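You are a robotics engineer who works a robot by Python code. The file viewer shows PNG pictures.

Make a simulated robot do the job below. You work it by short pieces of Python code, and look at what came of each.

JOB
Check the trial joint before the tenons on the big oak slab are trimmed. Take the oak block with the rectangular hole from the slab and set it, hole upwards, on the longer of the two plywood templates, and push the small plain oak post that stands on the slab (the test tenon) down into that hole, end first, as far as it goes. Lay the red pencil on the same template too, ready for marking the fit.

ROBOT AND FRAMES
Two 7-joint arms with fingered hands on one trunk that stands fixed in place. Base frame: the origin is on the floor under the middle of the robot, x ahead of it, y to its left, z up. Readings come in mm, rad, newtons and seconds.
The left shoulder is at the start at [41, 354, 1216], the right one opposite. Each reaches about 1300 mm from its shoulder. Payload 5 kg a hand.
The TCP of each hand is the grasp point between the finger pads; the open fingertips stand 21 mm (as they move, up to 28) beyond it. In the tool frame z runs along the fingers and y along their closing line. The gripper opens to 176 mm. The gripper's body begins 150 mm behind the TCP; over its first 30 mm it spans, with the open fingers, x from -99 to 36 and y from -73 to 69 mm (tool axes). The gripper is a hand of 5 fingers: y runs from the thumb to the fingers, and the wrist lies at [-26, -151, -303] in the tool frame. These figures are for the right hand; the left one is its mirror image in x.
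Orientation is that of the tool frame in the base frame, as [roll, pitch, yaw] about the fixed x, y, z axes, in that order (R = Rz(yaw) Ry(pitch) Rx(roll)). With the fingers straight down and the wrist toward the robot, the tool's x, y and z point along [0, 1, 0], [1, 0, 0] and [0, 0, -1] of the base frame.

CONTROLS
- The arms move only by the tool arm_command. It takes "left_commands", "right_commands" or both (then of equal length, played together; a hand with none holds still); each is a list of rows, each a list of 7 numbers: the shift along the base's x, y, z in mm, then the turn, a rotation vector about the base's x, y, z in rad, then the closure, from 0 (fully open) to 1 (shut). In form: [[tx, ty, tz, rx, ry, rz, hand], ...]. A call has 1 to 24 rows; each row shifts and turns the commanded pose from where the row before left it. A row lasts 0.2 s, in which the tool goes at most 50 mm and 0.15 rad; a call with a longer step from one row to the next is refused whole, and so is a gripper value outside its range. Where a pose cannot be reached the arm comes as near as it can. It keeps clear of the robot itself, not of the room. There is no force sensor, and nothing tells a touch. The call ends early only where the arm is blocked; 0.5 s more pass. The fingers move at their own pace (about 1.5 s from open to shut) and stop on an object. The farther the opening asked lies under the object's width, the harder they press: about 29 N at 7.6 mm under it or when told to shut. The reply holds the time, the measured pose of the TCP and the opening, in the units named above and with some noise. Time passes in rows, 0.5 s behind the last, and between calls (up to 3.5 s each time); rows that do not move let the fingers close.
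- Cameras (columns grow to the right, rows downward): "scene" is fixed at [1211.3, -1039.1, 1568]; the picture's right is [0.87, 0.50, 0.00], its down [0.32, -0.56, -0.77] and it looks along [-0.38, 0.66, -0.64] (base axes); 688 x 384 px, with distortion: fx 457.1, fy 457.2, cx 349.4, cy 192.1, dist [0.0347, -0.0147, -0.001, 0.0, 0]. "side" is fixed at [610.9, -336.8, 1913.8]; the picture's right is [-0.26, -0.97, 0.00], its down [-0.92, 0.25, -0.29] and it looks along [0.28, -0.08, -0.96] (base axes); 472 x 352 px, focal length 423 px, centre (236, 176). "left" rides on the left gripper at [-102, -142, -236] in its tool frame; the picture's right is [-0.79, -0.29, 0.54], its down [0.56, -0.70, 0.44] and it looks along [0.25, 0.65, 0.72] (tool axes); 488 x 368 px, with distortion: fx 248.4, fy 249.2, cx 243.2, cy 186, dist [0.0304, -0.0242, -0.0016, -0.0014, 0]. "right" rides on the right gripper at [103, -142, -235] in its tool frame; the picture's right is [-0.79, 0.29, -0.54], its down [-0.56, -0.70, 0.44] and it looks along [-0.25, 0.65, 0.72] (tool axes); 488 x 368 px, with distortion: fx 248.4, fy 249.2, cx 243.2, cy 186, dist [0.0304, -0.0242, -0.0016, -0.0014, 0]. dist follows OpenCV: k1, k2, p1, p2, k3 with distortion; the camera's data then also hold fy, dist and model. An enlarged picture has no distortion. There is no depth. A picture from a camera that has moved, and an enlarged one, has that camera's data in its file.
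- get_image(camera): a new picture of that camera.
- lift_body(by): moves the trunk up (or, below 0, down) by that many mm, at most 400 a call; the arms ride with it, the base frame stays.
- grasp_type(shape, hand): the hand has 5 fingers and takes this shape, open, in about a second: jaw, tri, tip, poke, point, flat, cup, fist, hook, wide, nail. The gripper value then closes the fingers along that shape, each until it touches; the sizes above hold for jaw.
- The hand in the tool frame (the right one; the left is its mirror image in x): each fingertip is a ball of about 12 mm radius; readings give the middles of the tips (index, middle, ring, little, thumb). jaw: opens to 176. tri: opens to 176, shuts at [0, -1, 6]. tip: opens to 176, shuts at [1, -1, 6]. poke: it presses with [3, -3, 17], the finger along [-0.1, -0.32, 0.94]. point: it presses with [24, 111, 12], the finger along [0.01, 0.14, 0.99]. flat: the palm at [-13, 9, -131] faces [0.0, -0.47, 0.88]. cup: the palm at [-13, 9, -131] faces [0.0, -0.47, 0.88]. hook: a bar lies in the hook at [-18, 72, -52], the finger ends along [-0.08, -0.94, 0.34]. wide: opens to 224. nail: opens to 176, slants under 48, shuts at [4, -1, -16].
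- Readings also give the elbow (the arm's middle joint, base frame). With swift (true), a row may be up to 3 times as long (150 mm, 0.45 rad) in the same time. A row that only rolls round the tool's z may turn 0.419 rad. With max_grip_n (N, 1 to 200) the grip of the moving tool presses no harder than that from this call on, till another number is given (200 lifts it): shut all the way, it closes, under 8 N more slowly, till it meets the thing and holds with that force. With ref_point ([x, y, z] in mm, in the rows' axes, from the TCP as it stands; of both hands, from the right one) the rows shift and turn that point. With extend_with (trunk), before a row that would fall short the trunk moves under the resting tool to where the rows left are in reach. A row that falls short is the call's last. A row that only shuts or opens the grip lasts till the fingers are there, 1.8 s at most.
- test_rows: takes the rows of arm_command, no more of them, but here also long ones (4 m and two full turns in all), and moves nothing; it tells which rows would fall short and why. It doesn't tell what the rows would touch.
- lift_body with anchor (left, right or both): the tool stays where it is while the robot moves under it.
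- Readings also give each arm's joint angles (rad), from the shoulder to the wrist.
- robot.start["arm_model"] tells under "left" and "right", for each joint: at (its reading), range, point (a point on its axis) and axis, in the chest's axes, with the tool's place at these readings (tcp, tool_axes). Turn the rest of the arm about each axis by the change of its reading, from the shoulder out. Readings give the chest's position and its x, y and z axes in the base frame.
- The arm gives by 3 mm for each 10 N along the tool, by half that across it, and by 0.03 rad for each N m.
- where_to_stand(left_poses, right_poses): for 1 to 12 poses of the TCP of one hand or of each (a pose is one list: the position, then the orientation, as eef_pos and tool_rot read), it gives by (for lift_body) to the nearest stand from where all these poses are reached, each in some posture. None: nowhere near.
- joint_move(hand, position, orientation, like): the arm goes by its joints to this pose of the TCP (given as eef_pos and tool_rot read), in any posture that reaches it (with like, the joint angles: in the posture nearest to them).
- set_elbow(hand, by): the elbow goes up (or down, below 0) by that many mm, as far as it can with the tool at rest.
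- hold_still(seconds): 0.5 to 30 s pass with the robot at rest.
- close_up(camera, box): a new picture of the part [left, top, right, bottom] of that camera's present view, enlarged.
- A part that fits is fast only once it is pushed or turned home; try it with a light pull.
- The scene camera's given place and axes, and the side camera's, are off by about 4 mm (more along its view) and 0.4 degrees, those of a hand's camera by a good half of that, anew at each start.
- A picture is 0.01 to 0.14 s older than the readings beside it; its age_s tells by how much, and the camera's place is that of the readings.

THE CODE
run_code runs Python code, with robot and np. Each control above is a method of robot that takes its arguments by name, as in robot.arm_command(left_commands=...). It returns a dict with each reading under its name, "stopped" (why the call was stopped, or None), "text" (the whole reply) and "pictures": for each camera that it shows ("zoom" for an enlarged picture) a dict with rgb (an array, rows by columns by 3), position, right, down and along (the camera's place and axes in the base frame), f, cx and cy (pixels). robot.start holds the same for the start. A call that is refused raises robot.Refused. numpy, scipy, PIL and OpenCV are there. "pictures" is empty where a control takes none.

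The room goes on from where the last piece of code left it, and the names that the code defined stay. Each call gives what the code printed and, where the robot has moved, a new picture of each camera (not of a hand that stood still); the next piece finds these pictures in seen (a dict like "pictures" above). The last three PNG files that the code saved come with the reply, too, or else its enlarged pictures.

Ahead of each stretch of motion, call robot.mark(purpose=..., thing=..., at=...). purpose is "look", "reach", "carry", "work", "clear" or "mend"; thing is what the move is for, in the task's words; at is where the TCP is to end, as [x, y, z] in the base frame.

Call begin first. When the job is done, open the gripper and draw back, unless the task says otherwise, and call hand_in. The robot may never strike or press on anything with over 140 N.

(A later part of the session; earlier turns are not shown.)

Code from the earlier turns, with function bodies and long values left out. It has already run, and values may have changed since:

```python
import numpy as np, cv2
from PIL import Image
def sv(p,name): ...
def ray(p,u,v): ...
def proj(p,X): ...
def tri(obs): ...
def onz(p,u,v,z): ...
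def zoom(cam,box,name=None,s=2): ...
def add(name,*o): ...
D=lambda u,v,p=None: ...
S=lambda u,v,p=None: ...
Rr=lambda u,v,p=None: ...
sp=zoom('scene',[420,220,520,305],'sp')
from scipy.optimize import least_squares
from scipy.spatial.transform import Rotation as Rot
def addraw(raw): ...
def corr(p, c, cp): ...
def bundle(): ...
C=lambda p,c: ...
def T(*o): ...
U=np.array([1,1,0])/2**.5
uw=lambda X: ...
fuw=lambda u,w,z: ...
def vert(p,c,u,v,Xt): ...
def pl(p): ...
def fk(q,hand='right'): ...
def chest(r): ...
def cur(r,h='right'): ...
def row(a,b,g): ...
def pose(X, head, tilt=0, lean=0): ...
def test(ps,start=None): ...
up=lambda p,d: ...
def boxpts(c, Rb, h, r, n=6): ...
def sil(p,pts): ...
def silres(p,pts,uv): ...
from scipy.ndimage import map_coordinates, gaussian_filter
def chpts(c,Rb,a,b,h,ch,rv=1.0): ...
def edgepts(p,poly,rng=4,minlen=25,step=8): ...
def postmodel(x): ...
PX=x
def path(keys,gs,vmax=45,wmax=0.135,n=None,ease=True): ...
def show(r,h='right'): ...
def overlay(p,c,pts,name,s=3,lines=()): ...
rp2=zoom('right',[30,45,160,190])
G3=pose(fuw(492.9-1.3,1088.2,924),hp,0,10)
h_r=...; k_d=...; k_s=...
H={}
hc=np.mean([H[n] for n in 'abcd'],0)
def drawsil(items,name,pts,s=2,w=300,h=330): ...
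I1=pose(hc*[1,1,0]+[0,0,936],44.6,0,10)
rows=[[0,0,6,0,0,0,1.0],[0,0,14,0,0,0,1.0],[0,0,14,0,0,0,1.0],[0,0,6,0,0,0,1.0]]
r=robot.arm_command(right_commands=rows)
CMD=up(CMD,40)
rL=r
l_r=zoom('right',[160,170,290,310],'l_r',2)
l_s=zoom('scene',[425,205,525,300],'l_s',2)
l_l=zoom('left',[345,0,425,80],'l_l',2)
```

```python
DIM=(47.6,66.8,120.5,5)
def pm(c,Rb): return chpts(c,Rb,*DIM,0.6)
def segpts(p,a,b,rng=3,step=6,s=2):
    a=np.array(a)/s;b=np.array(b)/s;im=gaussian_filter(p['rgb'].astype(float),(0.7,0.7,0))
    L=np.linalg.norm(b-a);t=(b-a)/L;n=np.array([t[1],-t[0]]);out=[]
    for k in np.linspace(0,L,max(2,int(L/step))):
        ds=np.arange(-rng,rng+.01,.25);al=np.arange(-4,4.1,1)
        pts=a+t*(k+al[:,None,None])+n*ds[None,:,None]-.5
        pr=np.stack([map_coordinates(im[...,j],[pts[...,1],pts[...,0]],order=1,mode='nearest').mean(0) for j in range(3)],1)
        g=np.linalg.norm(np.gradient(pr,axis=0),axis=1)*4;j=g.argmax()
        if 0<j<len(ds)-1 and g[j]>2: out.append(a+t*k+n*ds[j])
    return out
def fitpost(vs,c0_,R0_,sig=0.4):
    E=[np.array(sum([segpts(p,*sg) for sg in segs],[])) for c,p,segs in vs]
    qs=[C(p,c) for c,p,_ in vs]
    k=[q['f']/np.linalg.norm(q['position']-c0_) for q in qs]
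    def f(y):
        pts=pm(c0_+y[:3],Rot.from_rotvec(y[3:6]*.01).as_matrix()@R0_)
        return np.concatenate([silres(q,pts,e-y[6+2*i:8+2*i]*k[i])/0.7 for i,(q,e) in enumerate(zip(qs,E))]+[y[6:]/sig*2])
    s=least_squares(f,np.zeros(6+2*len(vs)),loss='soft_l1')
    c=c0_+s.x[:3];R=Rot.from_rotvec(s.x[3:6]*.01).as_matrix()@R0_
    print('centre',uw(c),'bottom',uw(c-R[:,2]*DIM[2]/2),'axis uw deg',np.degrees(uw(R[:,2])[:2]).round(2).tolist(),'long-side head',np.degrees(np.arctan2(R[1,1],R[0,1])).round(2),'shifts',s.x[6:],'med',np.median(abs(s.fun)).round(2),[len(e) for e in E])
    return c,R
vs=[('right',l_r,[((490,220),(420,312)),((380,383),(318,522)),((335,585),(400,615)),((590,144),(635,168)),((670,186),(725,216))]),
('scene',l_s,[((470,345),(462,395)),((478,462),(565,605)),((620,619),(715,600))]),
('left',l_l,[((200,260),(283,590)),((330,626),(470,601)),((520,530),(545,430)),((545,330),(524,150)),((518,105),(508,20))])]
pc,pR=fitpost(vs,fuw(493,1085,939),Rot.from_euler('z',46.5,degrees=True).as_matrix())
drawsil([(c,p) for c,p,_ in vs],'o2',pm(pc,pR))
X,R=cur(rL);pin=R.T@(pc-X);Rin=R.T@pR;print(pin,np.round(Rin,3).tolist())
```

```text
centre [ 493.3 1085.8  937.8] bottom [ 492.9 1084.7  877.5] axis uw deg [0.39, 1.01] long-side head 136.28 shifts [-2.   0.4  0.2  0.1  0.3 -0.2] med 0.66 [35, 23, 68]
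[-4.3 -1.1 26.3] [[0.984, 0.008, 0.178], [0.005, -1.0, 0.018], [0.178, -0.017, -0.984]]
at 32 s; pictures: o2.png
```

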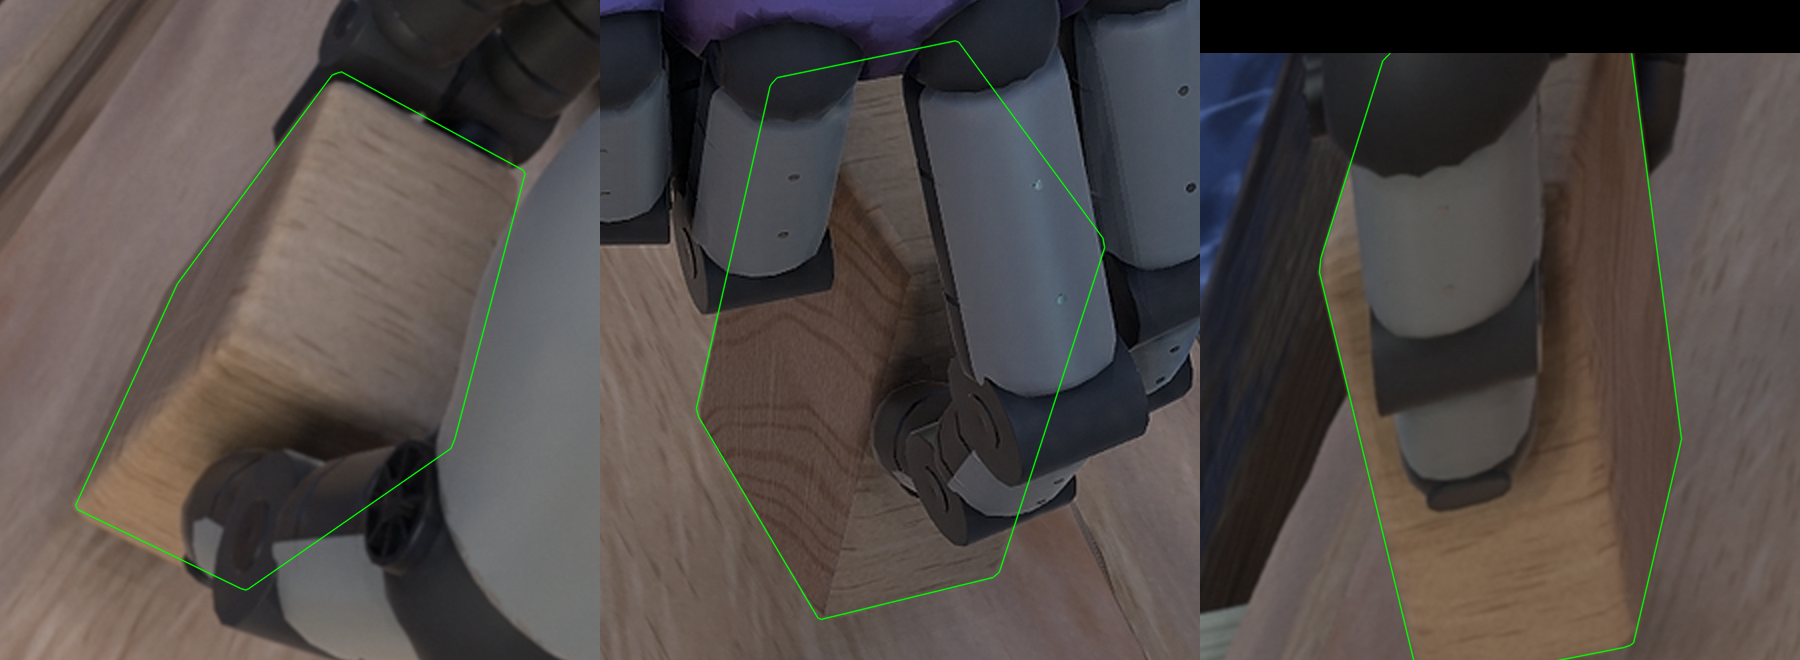

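```python
def hand_for(bottom,head):
    Rb=Rot.from_euler('z',head+90,degrees=True).as_matrix()
    R=Rb@Rin.T;c=np.array(bottom)+[0,0,DIM[2]/2]
    return c-R@pin,R
Hh=hand_for(hc*[1,1,0]+[0,0,909],44.6)
print(uw(Hh[0]),np.round(uw(Hh[1][:,2]),3))
keys=[CMD,hand_for(fuw(440,1000,922),-8),hand_for(fuw(340,850,924),38),Hh]
rows,ps=path(keys,[1]*4,vmax=36,wmax=.125);print(np.array(rows))
t=robot.test_rows(right_commands=rows+[[0,0,-62,0,0,0,1]])['text'];print(t)
for p in ps: print(uw(p[0]+p[1]@(pin-Rin[:,2]*60.25)))
if t.startswith('every row'):
    r=robot.arm_command(right_commands=rows);show(r);CMD=ps[-1];rH=r
    i_r=zoom('right',[140,170,300,330],'i_r',2)
    i_s=zoom('scene',[295,135,405,235],'i_s',2)
    i_l=zoom('left',[408,90,488,230],'i_l',2)
```

```text
[321.5 821.7 995.9] [ 0.  -0.2 -1. ]
[[ -5.3   1.6   4.1  -0.   -0.    0.    1. ]
 [-12.5   3.5   9.2  -0.   -0.    0.1   1. ]
 [-16.2   4.4  10.6  -0.   -0.    0.1   1. ]
 [-17.3   4.5   9.2  -0.   -0.    0.1   1. ]
 [-18.3   4.5   7.   -0.   -0.    0.1   1. ]
 [-19.2   4.6   4.1  -0.   -0.    0.1   1. ]
 [-20.2   4.7   1.   -0.   -0.    0.1   1. ]
 [-21.6   4.7   0.5  -0.   -0.    0.1   1. ]
 [-22.9   4.7   0.4  -0.   -0.    0.1   1. ]
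 [-24.    4.8   0.3   0.    0.    0.1   1. ]
 [-25.    4.9   0.2   0.    0.    0.1   1. ]
 [-25.7   5.    0.2   0.    0.    0.1   1. ]
 [-26.3   5.2   0.1   0.    0.    0.1   1. ]
 [-26.7   5.4  -0.9   0.    0.    0.1   1. ]
 [-19.5   4.   -9.6   0.    0.    0.1   1. ]
 [ -8.2   1.7  -4.5   0.   -0.    0.    1. ]]
every row is in reach
right fingertips at the last pose, as now bent (base frame): [[827.0, -312.0, 930.0], [848.0, -333.0, 925.0], [846.0, -404.0, 1038.0], [861.0, -422.0, 1044.0], [774.0, -386.0, 928.0]]
[ 491.5 1086.   877.1]
[ 488.9 1081.3  881.2]
[ 482.6 1070.3  890.4]
[ 474.3 1056.   901. ]
[ 465.3 1040.9  910.1]
[ 455.6 1025.   917.2]
[ 445.3 1008.4  921.3]
[434.2 990.9 922.3]
[422.1 972.3 922.7]
[409.2 952.8 923.1]
[395.6 932.5 923.5]
[381.3 911.4 923.7]
[366.6 889.7 923.9]
[351.7 867.5 924. ]
[336.5 844.8 923.1]
[325.5 828.2 913.5]
[320.9 821.3 909. ]
stopped None t 35.3 uwz [321.  822.2 996. ] head 45.03 z [0.018, -0.174, -0.985] gap 62.2 
 tips [[15.6, 41.5, 6.4], [-15.8, 41.6, 5.7], [-43.9, -8.4, -113.9], [-64.8, -10.0, -124.2], [0.3, -47.5, 5.8]] 
 q [1.285, 0.892, -0.85, 1.614, 1.599, -1.353, -0.117] elbow [362.0, -724.6, 1117.3] chest [38.4, 0.6, 1214.4] left [763.8, -49.8, 1091.5]
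at 35 s; pictures: scene, right, side, i_r.png, i_s.png, i_l.png
```

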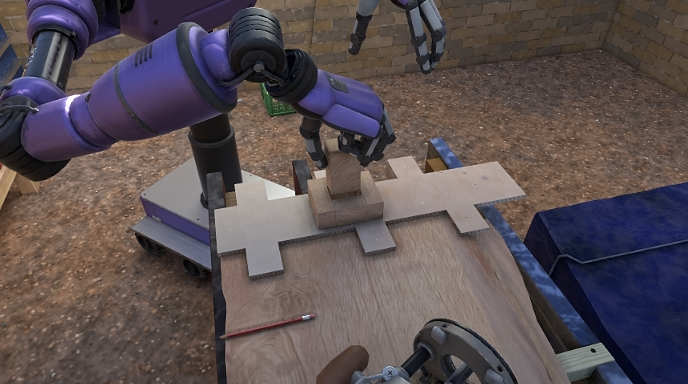

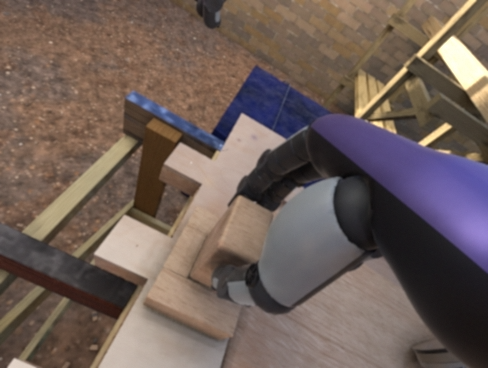

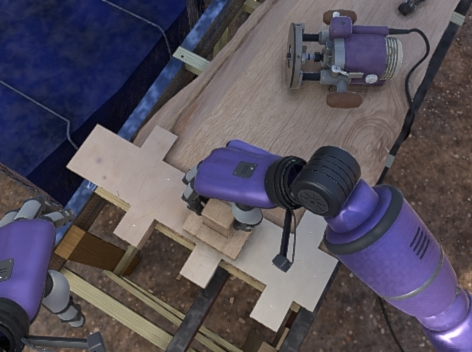

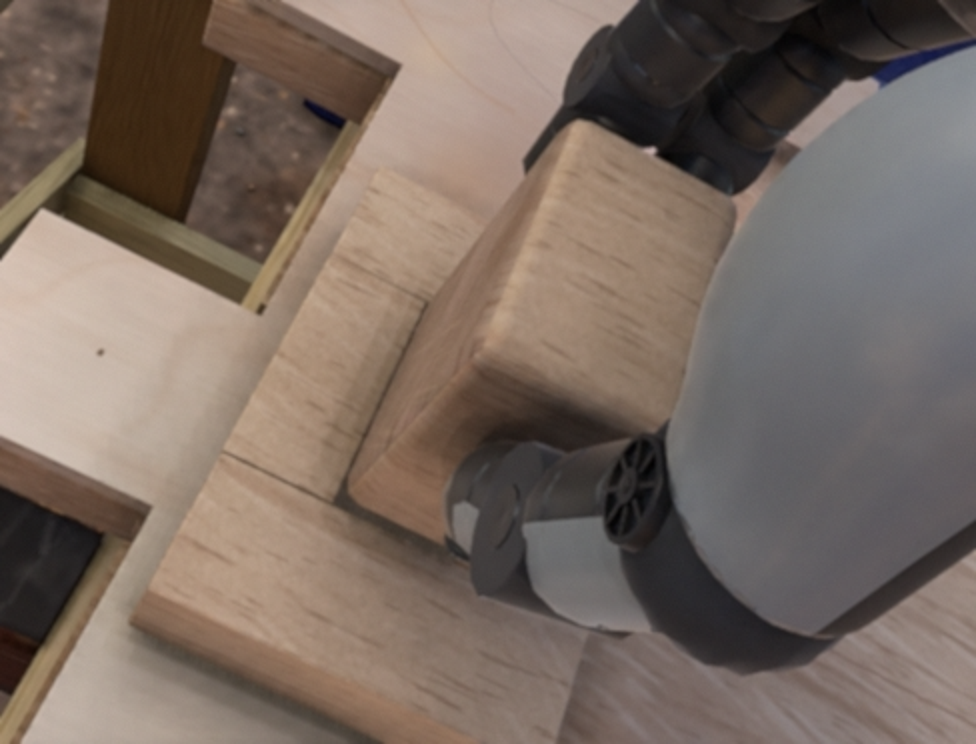

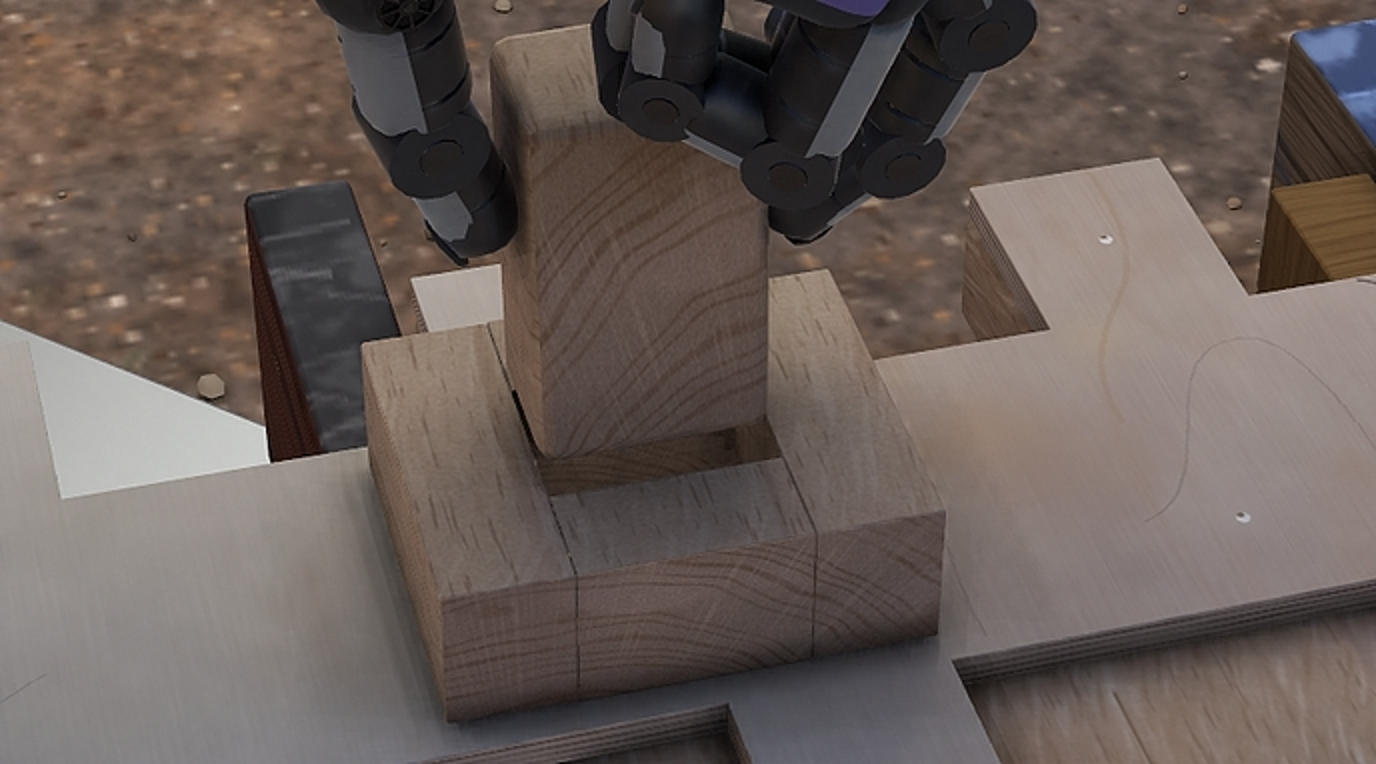

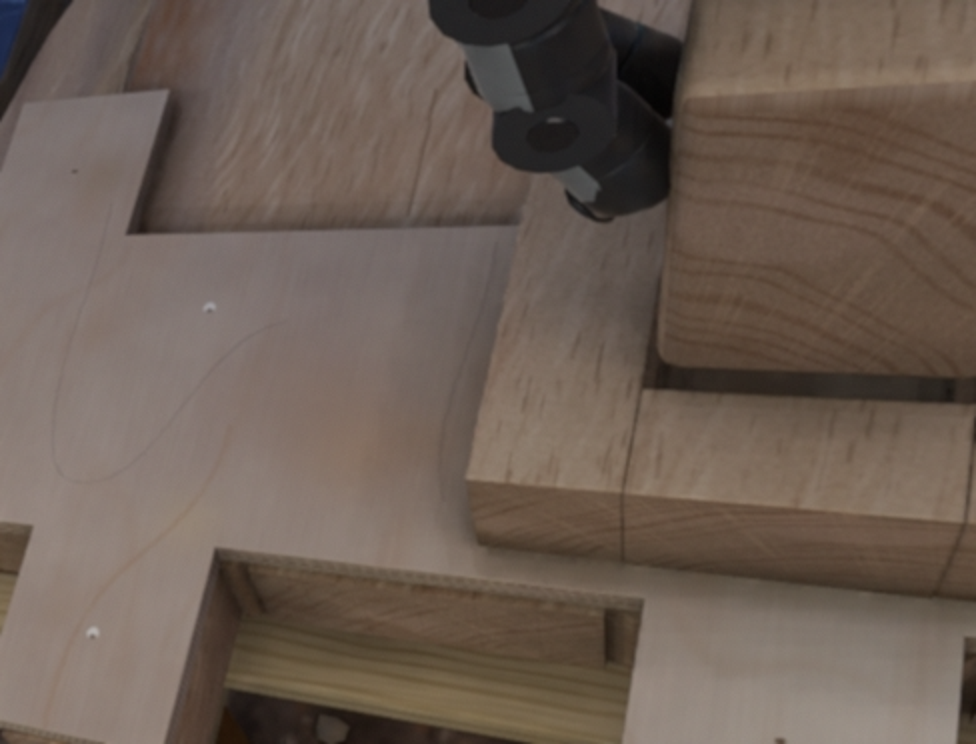

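```python
i_d=zoom('side',[180,185,260,255],'i_d',2)
Rh=Rot.from_euler('z',44.6,degrees=True).as_matrix()
HM={n:hc+Rh@np.array([sx*a/2,sy*b/2,0]) for n,(sx,sy,a,b) in {'a':(1,1,70,50.1),'b':(-1,1,70,50.1),'c':(-1,-1,70,50.1),'d':(1,-1,70,50.1),'A':(1,1,148.4,118.3),'B':(-1,1,148.4,118.3),'C':(-1,-1,148.4,118.3),'D':(1,-1,148.4,118.3)}.items()}
def reg(c,p,d):
    q=C(p,c);e=np.array([np.array(v)/2-proj(q,HM[n])[0] for n,v in d.items()]);print(c,e.round(1).tolist())
    p=dict(p);p['cx']+=e[:,0].mean();p['cy']+=e[:,1].mean();return p
j_r=reg('right',i_r,{'b':(333,503),'a':(426,303),'B':(148,591),'A':(380,170)})
j_s=reg('scene',i_s,{'b':(513,391),'c':(549,495),'d':(783,456),'A':(828,269),'B':(361,343),'C':(443,600),'D':(945,511)})
j_l=reg('left',i_l,{'a':(643,389),'b':(969,405),'A':(467,480)})
vs=[('right',j_r,[((520,185),(435,295)),((415,335),(355,470)),((370,511),(440,542)),((600,125),(645,150)),((670,162),(720,192))]),
('scene',j_s,[((491,80),(496,135)),((501,265),(510,360)),((515,388),(533,440)),((570,453),(750,422)),((767,400),(769,260)),((520,35),(585,26))]),
('left',j_l,[((690,15),(678,80)),((668,210),(659,340)),((685,367),(950,377))])]
X,R=cur(rH)
pc,pR=fitpost(vs,X+R@pin,R@Rin,sig=0.2)
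pc2,pR2=fitpost(vs[1:],X+R@pin,R@Rin,sig=0.2)
print('hole',uw(hc))
drawsil([(c,p) for c,p,_ in vs]+[('side',i_d)],'o2',pm(pc,pR),w=240)
```

```text
right [[0.9, -1.8], [0.5, -1.4], [0.1, 0.2], [-0.5, 1.2]]
scene [[0.7, 0.1], [-0.2, -0.8], [0.9, -0.6], [0.4, 0.3], [-0.5, 0.1], [1.0, 1.5], [0.4, 1.1]]
left [[-0.9, 1.3], [-4.6, 2.0], [-0.8, 2.5]]
centre [318.4 820.5 970.8] bottom [318.6 819.8 910.5] axis uw deg [-0.17, 0.71] long-side head -135.16 shifts [-0.3 -0.  -0.7  0.3 -0.2 -0.1] med 0.58 [35, 44, 37]
centre [318.7 820.8 970.5] bottom [319.3 820.1 910.3] axis uw deg [-0.55, 0.62] long-side head -134.93 shifts [-1.2  0.  -0.1 -0. ] med 0.42 [44, 37]
hole [320.9 821.3 900.5]
at 35 s; pictures: i_d.png, o2.png
```

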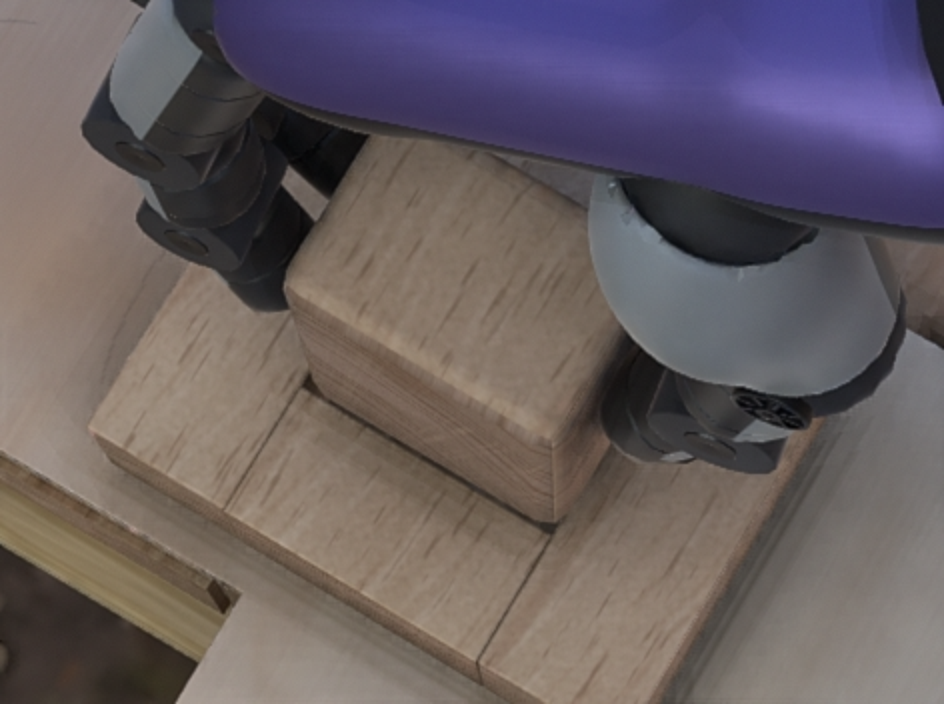

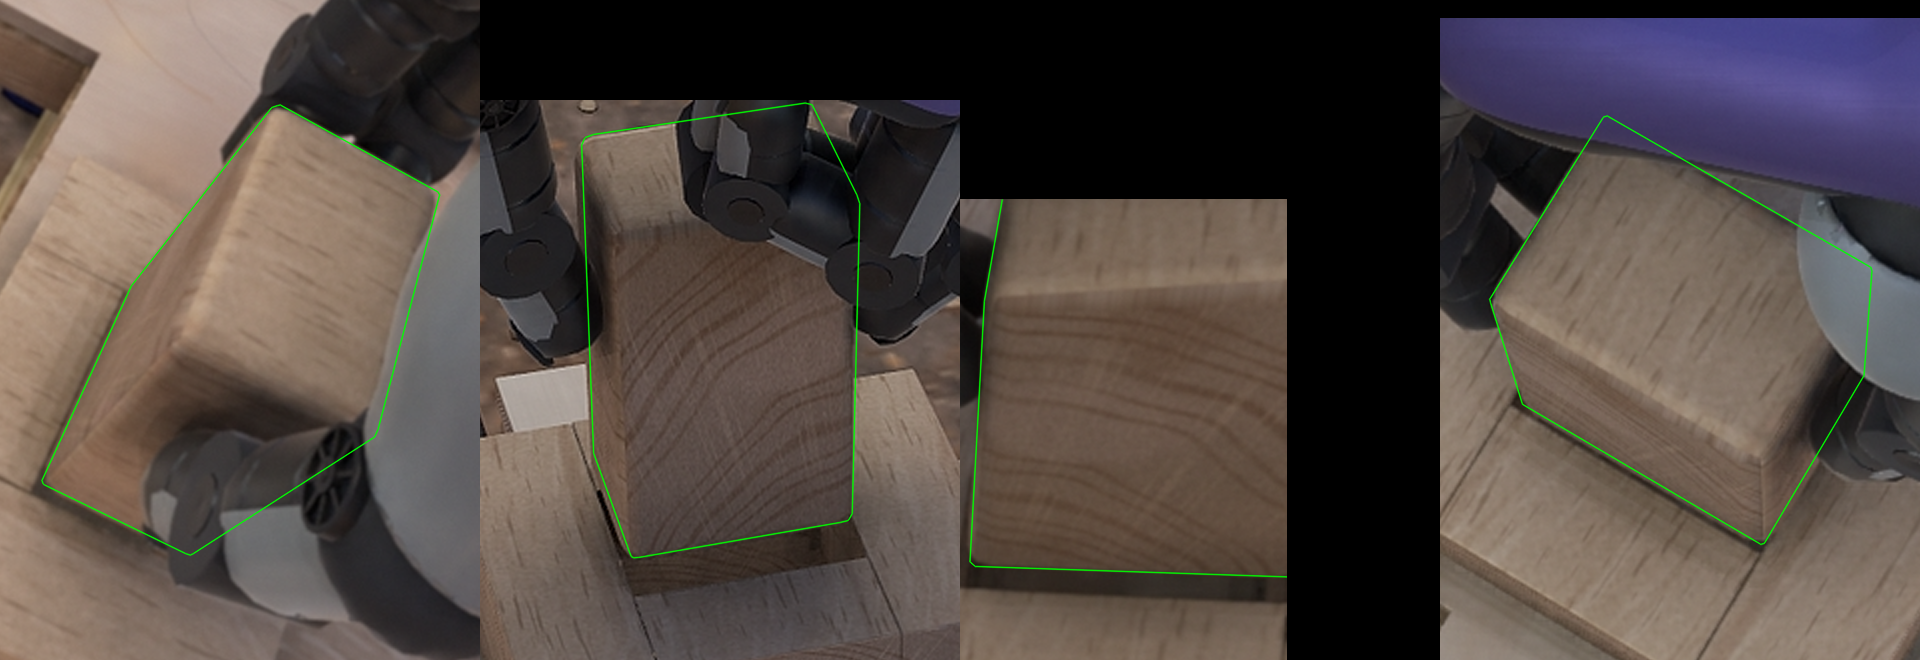

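```python
j_d=reg('side',i_d,{'a':(304,386),'b':(554,534),'A':(89,428)})
vs4=vs+[('side',j_d,[((293,315),(312,372)),((330,402),(535,520)),((565,508),(600,450)),((295,255),(365,145))])]
for DIM in [(47.6,66.8,120.5,5),(48,68,120,5),(48,68,120,6),(47,67,120,4),(49,69,120,6)]:
    print(DIM);pc,pR=fitpost(vs4,X+R@pin,R@Rin,sig=0.2)
DIM=(48,68,120,5);pc,pR=fitpost(vs4,X+R@pin,R@Rin,sig=0.2)
drawsil([(c,p) for c,p,_ in vs4],'o2',pm(pc,pR),w=240)
```

```text
side [[0.8, -0.6], [0.9, -0.7], [0.3, 1.0]]
(47.6, 66.8, 120.5, 5)
centre [318.4 820.4 970.7] bottom [318.4 819.2 910.4] axis uw deg [0.07, 1.15] long-side head -134.99 shifts [-0.   0.  -0.5  0.3 -0.1 -0.6 -0.4  0.1] med 0.62 [35, 44, 37, 32]
(48, 68, 120, 5)
centre [318.  820.5 971. ] bottom [318.4 819.4 911. ] axis uw deg [-0.32, 1.08] long-side head -135.29 shifts [ 0.  -0.  -0.4  0.4 -0.  -0.3 -0.5  0.1] med 0.43 [35, 44, 37, 32]
(48, 68, 120, 6)
centre [317.9 820.1 971.2] bottom [318.  819.2 911.2] axis uw deg [-0.06, 0.84] long-side head -135.57 shifts [ 0.1 -0.  -0.1  0.9 -0.  -0.  -0.5  0.1] med 0.57 [35, 44, 37, 32]
(47, 67, 120, 4)
centre [318.5 820.2 970.4] bottom [318.6 819.  910.4] axis uw deg [-0.16, 1.11] long-side head -134.9 shifts [-0.   0.  -0.6  0.2 -0.1 -1.  -0.4  0.1] med 0.57 [35, 44, 37, 32]
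(49, 69, 120, 6)
centre [317.6 820.9 971. ] bottom [318.  819.7 911.1] axis uw deg [-0.36, 1.17] long-side head -135.5 shifts [ 0.2 -0.3 -0.1  0.2  0.1 -0.  -0.6  0.1] med 0.58 [35, 44, 37, 32]
centre [318.  820.5 971. ] bottom [318.4 819.4 911. ] axis uw deg [-0.32, 1.08] long-side head -135.29 shifts [ 0.  -0.  -0.4  0.4 -0.  -0.3 -0.5  0.1] med 0.43 [35, 44, 37, 32]
at 35 s; pictures: o2.png
```

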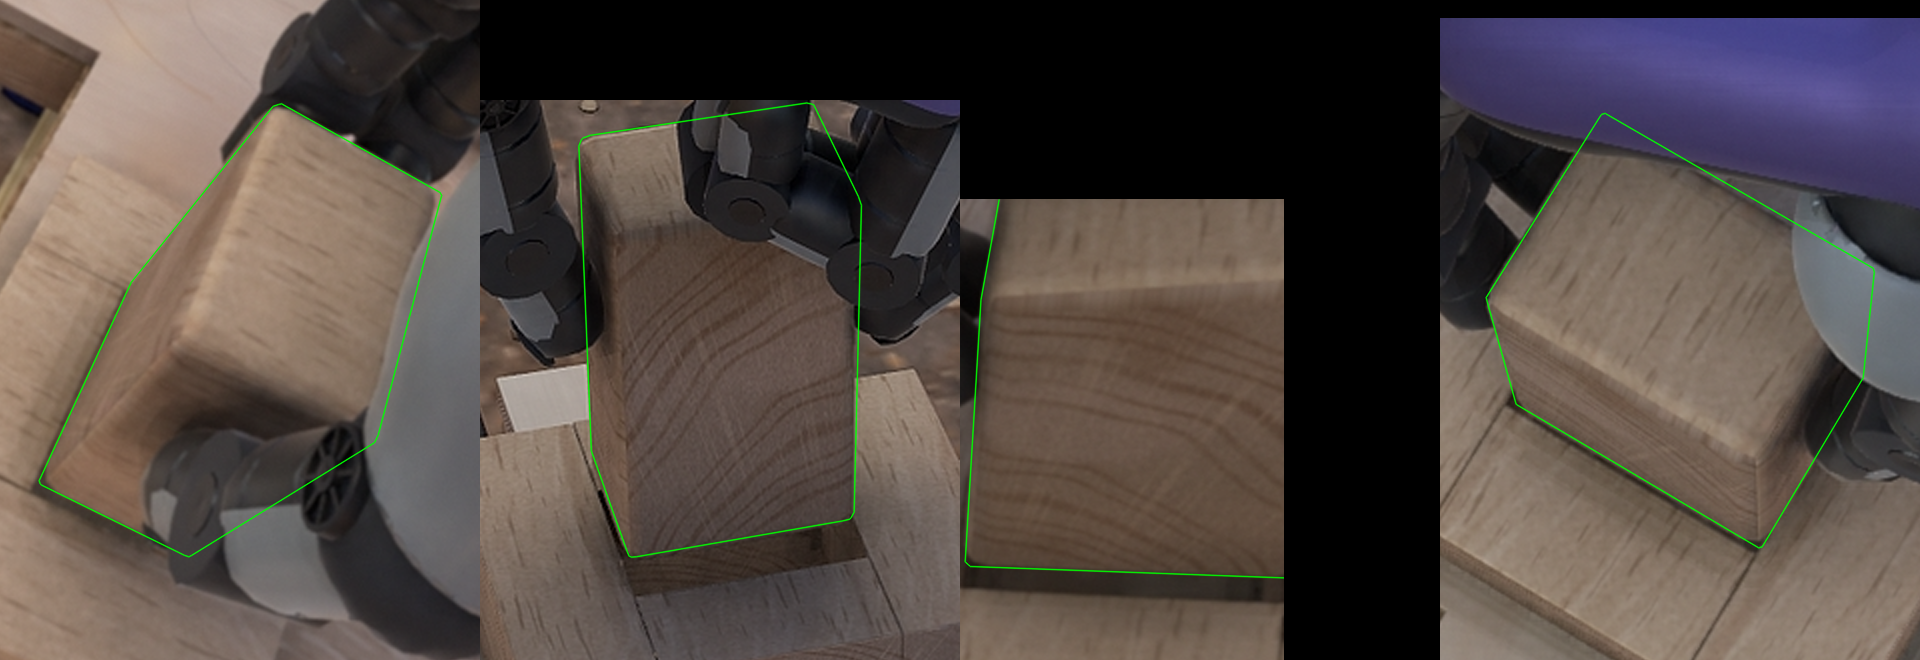

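```python
robot.mark(purpose='work',thing='push the oak post (test tenon) down into the hole',at=(CMD[0]+fuw(2.3,.5,-62)).tolist())
rv=-U*np.radians(0.9)
d=fuw(2.3,0.5,-3)
rows=[[*map(float,d),*map(float,rv),1.0],[0,0,-3,0,0,0,1.],[0,0,-5,0,0,0,1.],[0,0,-6,0,0,0,1.],[0,0,-6,0,0,0,1.]]
r=robot.arm_command(right_commands=rows);show(r)
CMD=(CMD[0]+d+[0,0,-20],Rot.from_rotvec(rv).as_matrix()@CMD[1])
i_s2=zoom('scene',[295,135,405,235],'i_s',2)
i_r2=zoom('right',[140,170,300,330],'i_r',2)
```

```text
stopped None t 36.6 uwz [325.5 821.3 985. ] head 45.07 z [0.021, -0.163, -0.986] gap 63.4 
 tips [[15.6, 41.5, 6.4], [-17.2, 43.0, 6.4], [-43.2, -7.8, -114.3], [-64.8, -10.0, -124.2], [-0.3, -47.1, 4.6]] 
 q [1.269, 0.887, -0.853, 1.618, 1.581, -1.335, -0.122] elbow [364.1, -720.4, 1111.3] chest [38.5, 0.1, 1215.1] left [761.2, -49.6, 1093.8]
at 37 s; pictures: scene, right, side, i_s.png, i_r.png
```

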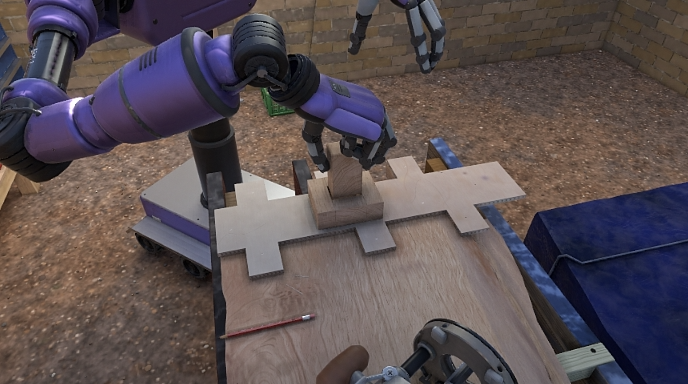

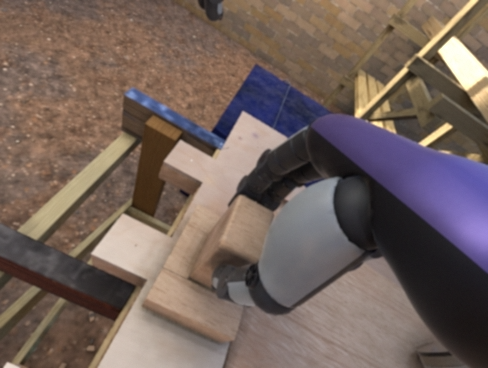

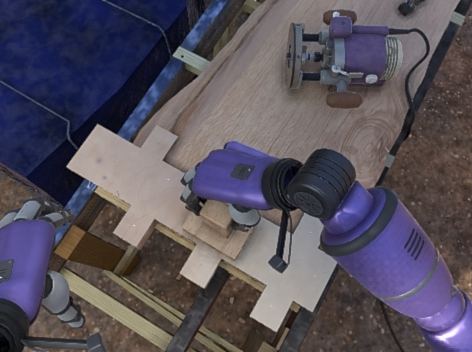

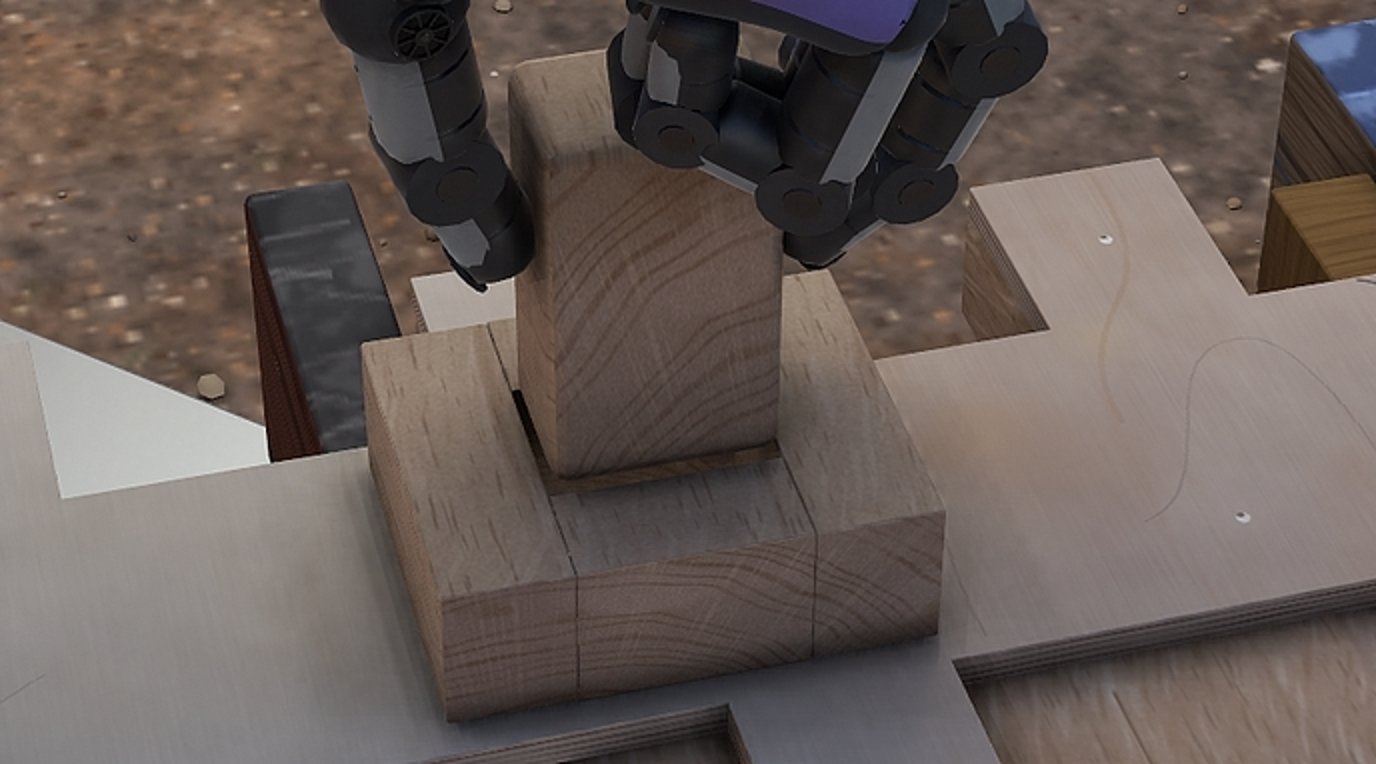

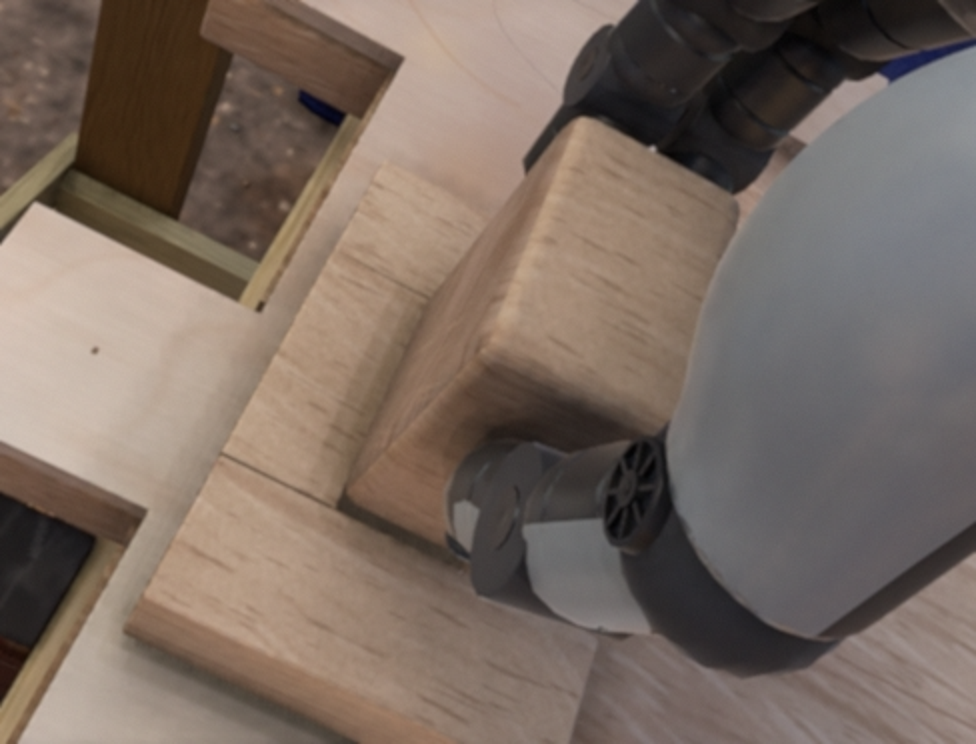

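```python
rJ=r
i_l2=zoom('left',[408,90,488,230],'i_l',2)
i_d2=zoom('side',[180,185,260,255],'i_d',2)
i_s3=zoom('scene',[315,165,375,210],'i_s',2)
```

```text
at 37 s; pictures: i_l.png, i_d.png, i_s.png
```

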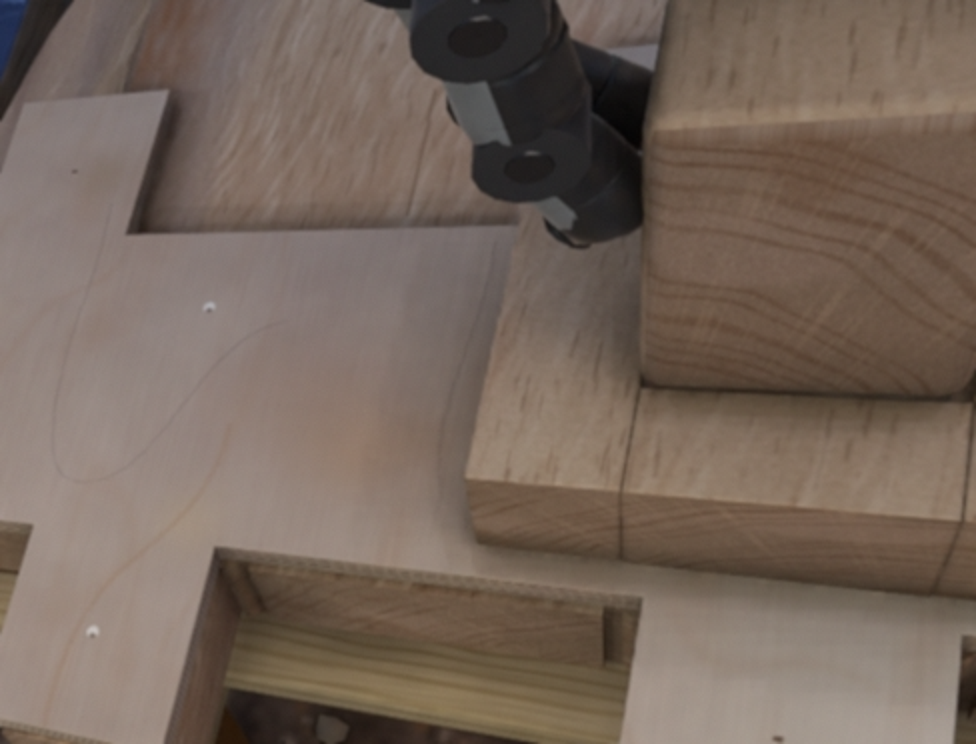

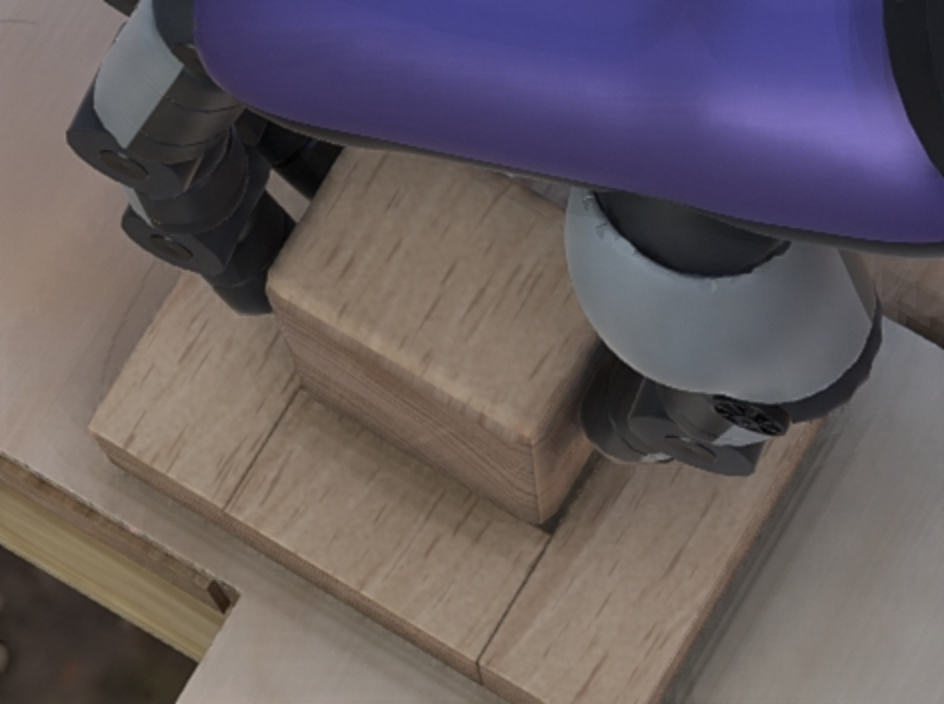

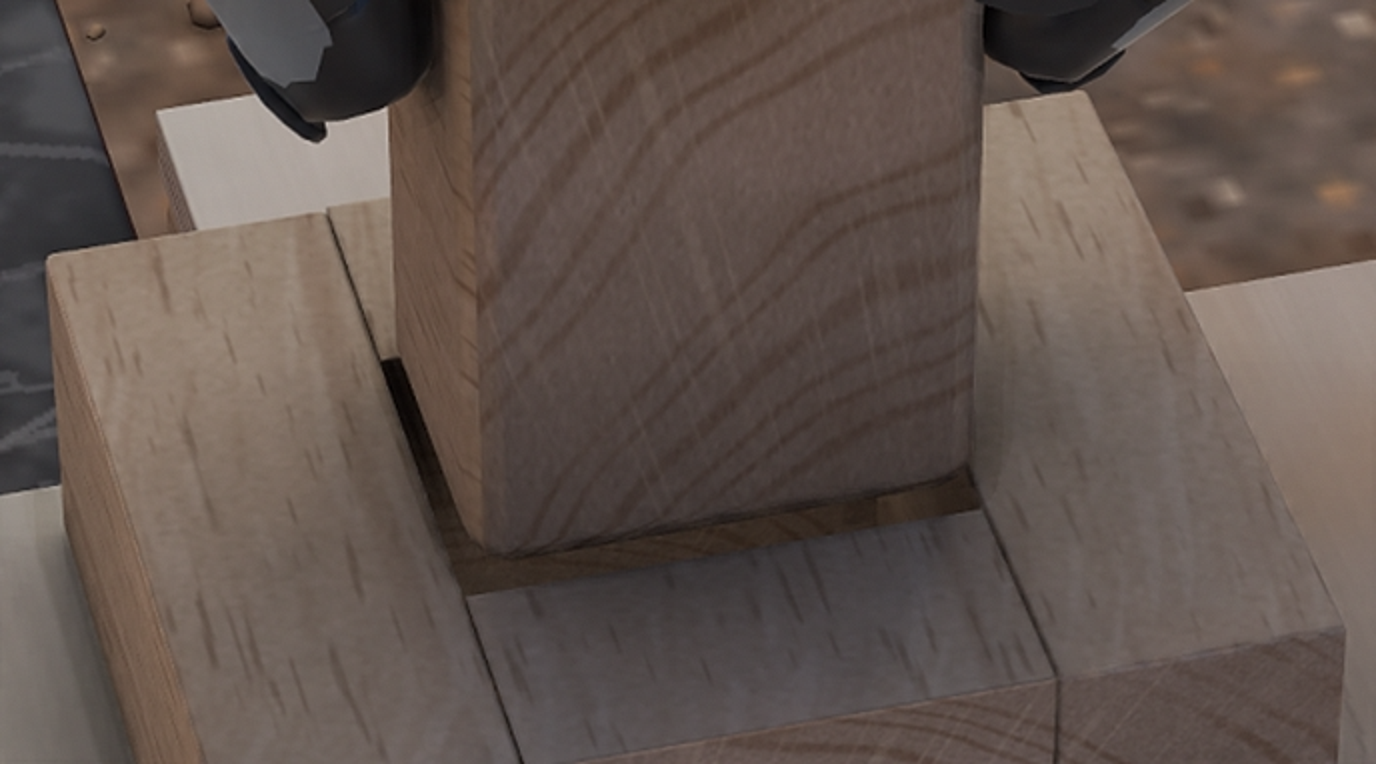

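```python
j_r=reg('right',i_r2,{'b':(338,509),'B':(143,595),'A':(384,165)})
j_s=reg('scene',i_s2,{'b':(513,391),'c':(549,495),'d':(783,456),'A':(828,269),'B':(361,343),'C':(443,600),'D':(945,511)})
j_s3=reg('scene',i_s3,{'b':(380,360),'c':(466,596),'d':(983,507),'A':(1084,90),'B':(47,257),'D':(1345,628)})
j_l=reg('left',i_l2,{'a':(641,388),'b':(969,402),'A':(467,478)})
j_d=reg('side',i_d2,{'a':(304,386),'b':(554,534),'A':(89,428)})
vs=[('right',j_r,[((520,185),(435,292)),((410,340),(355,470)),((370,510),(440,541)),((602,122),(645,146)),((670,160),(720,189))]),
('scene',j_s,[((510,100),(512,160)),((516,290),(520,385)),((524,410),(548,465)),((580,476),(760,445)),((779,420),(782,280)),((540,60),(600,50))]),
('left',j_l,[((665,15),(652,110)),((642,250),(641,370)),((670,386),(940,396))]),
('side',j_d,[((275,315),(295,365)),((330,403),(525,516)),((552,512),(590,452)),((280,255),(340,155))]),
('scene',j_s3,[((389,120),(396,330)),((410,385),(465,525)),((540,553),(940,478)),((973,440),(983,120))])]
X,R=cur(rJ)
for DIM in [(47.6,66.8,120.5,5),(48,68,120,5),(47,67,120,4)]:
    print(DIM);pc,pR=fitpost(vs,X+R@pin,R@Rin,sig=0.2)
DIM=(48,68,120,5);pc,pR=fitpost(vs,X+R@pin,R@Rin,sig=0.2)
drawsil([(c,p) for c,p,_ in vs[:4]],'o2',pm(pc,pR),w=240)
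print('hole',uw(hc),'cmd',uw(CMD[0]),'meas',uw(X))
print('rot cmd->meas',np.degrees(uw(Rot.from_matrix(R@CMD[1].T).as_rotvec())))
X0,R0=cur(rH);print('hover cmd',uw(Hh[0]),'meas',uw(X0),np.degrees(uw(Rot.from_matrix(R0@Hh[1].T).as_rotvec())))
```

```text
right [[-1.3, -2.2], [-4.1, -3.1], [-3.2, 1.1]]
scene [[0.7, 0.1], [-0.2, -0.8], [0.9, -0.6], [0.4, 0.3], [-0.5, 0.1], [1.0, 1.5], [0.4, 1.1]]
scene [[-0.6, -0.0], [0.4, 0.3], [1.4, -0.3], [0.9, 0.8], [-0.9, 1.6], [1.4, 2.7]]
left [[0.6, 1.2], [-0.9, 0.9], [1.2, 1.9]]
side [[0.8, -0.6], [0.9, -0.7], [0.3, 1.0]]
(47.6, 66.8, 120.5, 5)
centre [322.5 819.7 960.9] bottom [321.9 819.2 900.7] axis uw deg [0.62, 0.43] long-side head -133.77 shifts [ 0.1  0.1 -0.5  0.1 -0.9  0.4 -0.  -0.7 -0.4 -0.1] med 1.35 [35, 47, 27, 29, 82]
(48, 68, 120, 5)
centre [322.2 819.3 960.9] bottom [321.9 819.1 900.9] axis uw deg [0.37, 0.15] long-side head -135.5 shifts [ 0.2 -0.1 -0.3  0.3 -0.1  0.1  0.1 -1.  -0.3 -0.2] med 0.93 [35, 47, 27, 29, 82]
(47, 67, 120, 4)
centre [322.6 819.5 960.7] bottom [322.2 819.1 900.7] axis uw deg [0.44, 0.4] long-side head -133.7 shifts [ 0.1  0.1 -0.6  0.1 -0.7  0.2  0.  -0.6 -0.5 -0.1] med 1.13 [35, 47, 27, 29, 82]
centre [322.2 819.3 960.9] bottom [321.9 819.1 900.9] axis uw deg [0.37, 0.15] long-side head -135.5 shifts [ 0.2 -0.1 -0.3  0.3 -0.1  0.1  0.1 -1.  -0.3 -0.2] med 0.93 [35, 47, 27, 29, 82]
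hole [320.9 821.3 900.5] cmd [323.8 822.2 972.9] meas [325.5 821.3 985. ]
rot cmd->meas [0.  0.2 0.2]
hover cmd [321.5 821.7 995.9] meas [321.  822.2 996. ] [-0.2 -0.   0.1]
at 37 s; pictures: o2.png
```

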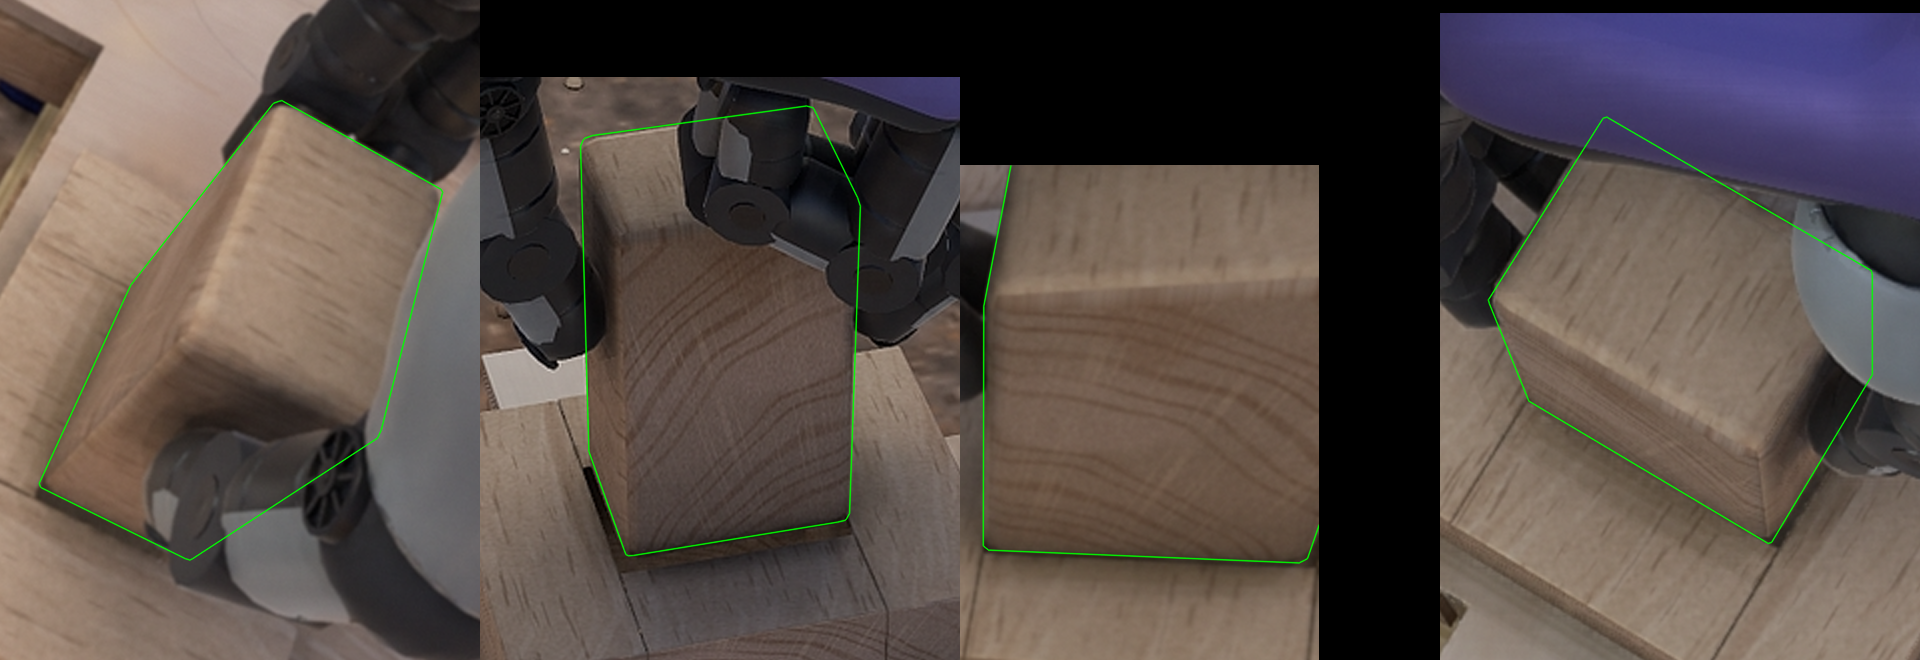

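```python
robot.mark(purpose='mend',thing='oak post (test tenon) caught on the rim of the hole',at=(CMD[0]+fuw(0,1.2,14.5)).tolist())
rows=[[0,0,7,0,0,0,1.],[0,0,6,0,0,0,1.],[*map(float,fuw(0,1.2,1.5)),0,0,0,1.]]
r=robot.arm_command(right_commands=rows);show(r);rK=r
CMD=(CMD[0]+fuw(0,1.2,14.5),CMD[1]);print(uw(CMD[0]))
def shots():
    return (zoom('right',[140,170,300,330]),zoom('scene',[295,135,405,235]),zoom('left',[408,90,488,230],'i_l',2),zoom('side',[180,185,260,255],'i_d',2),zoom('scene',[315,165,375,210],'i_s',2))
S3=shots()
```

```text
stopped None t 37.5 uwz [324.2 822.  988. ] head 45.03 z [0.019, -0.165, -0.986] gap 62.7 
 tips [[15.6, 41.5, 6.4], [-16.7, 41.7, 5.6], [-43.2, -7.8, -114.3], [-64.8, -10.0, -124.2], [-0.3, -47.1, 4.6]] 
 q [1.274, 0.888, -0.85, 1.62, 1.581, -1.344, -0.119] elbow [361.4, -725.0, 1114.9] chest [40.2, -0.1, 1215.9] left [763.0, -49.3, 1093.0]
[323.8 823.4 987.4]
at 38 s; pictures: scene, right, side, i_l.png, i_d.png, i_s.png
```

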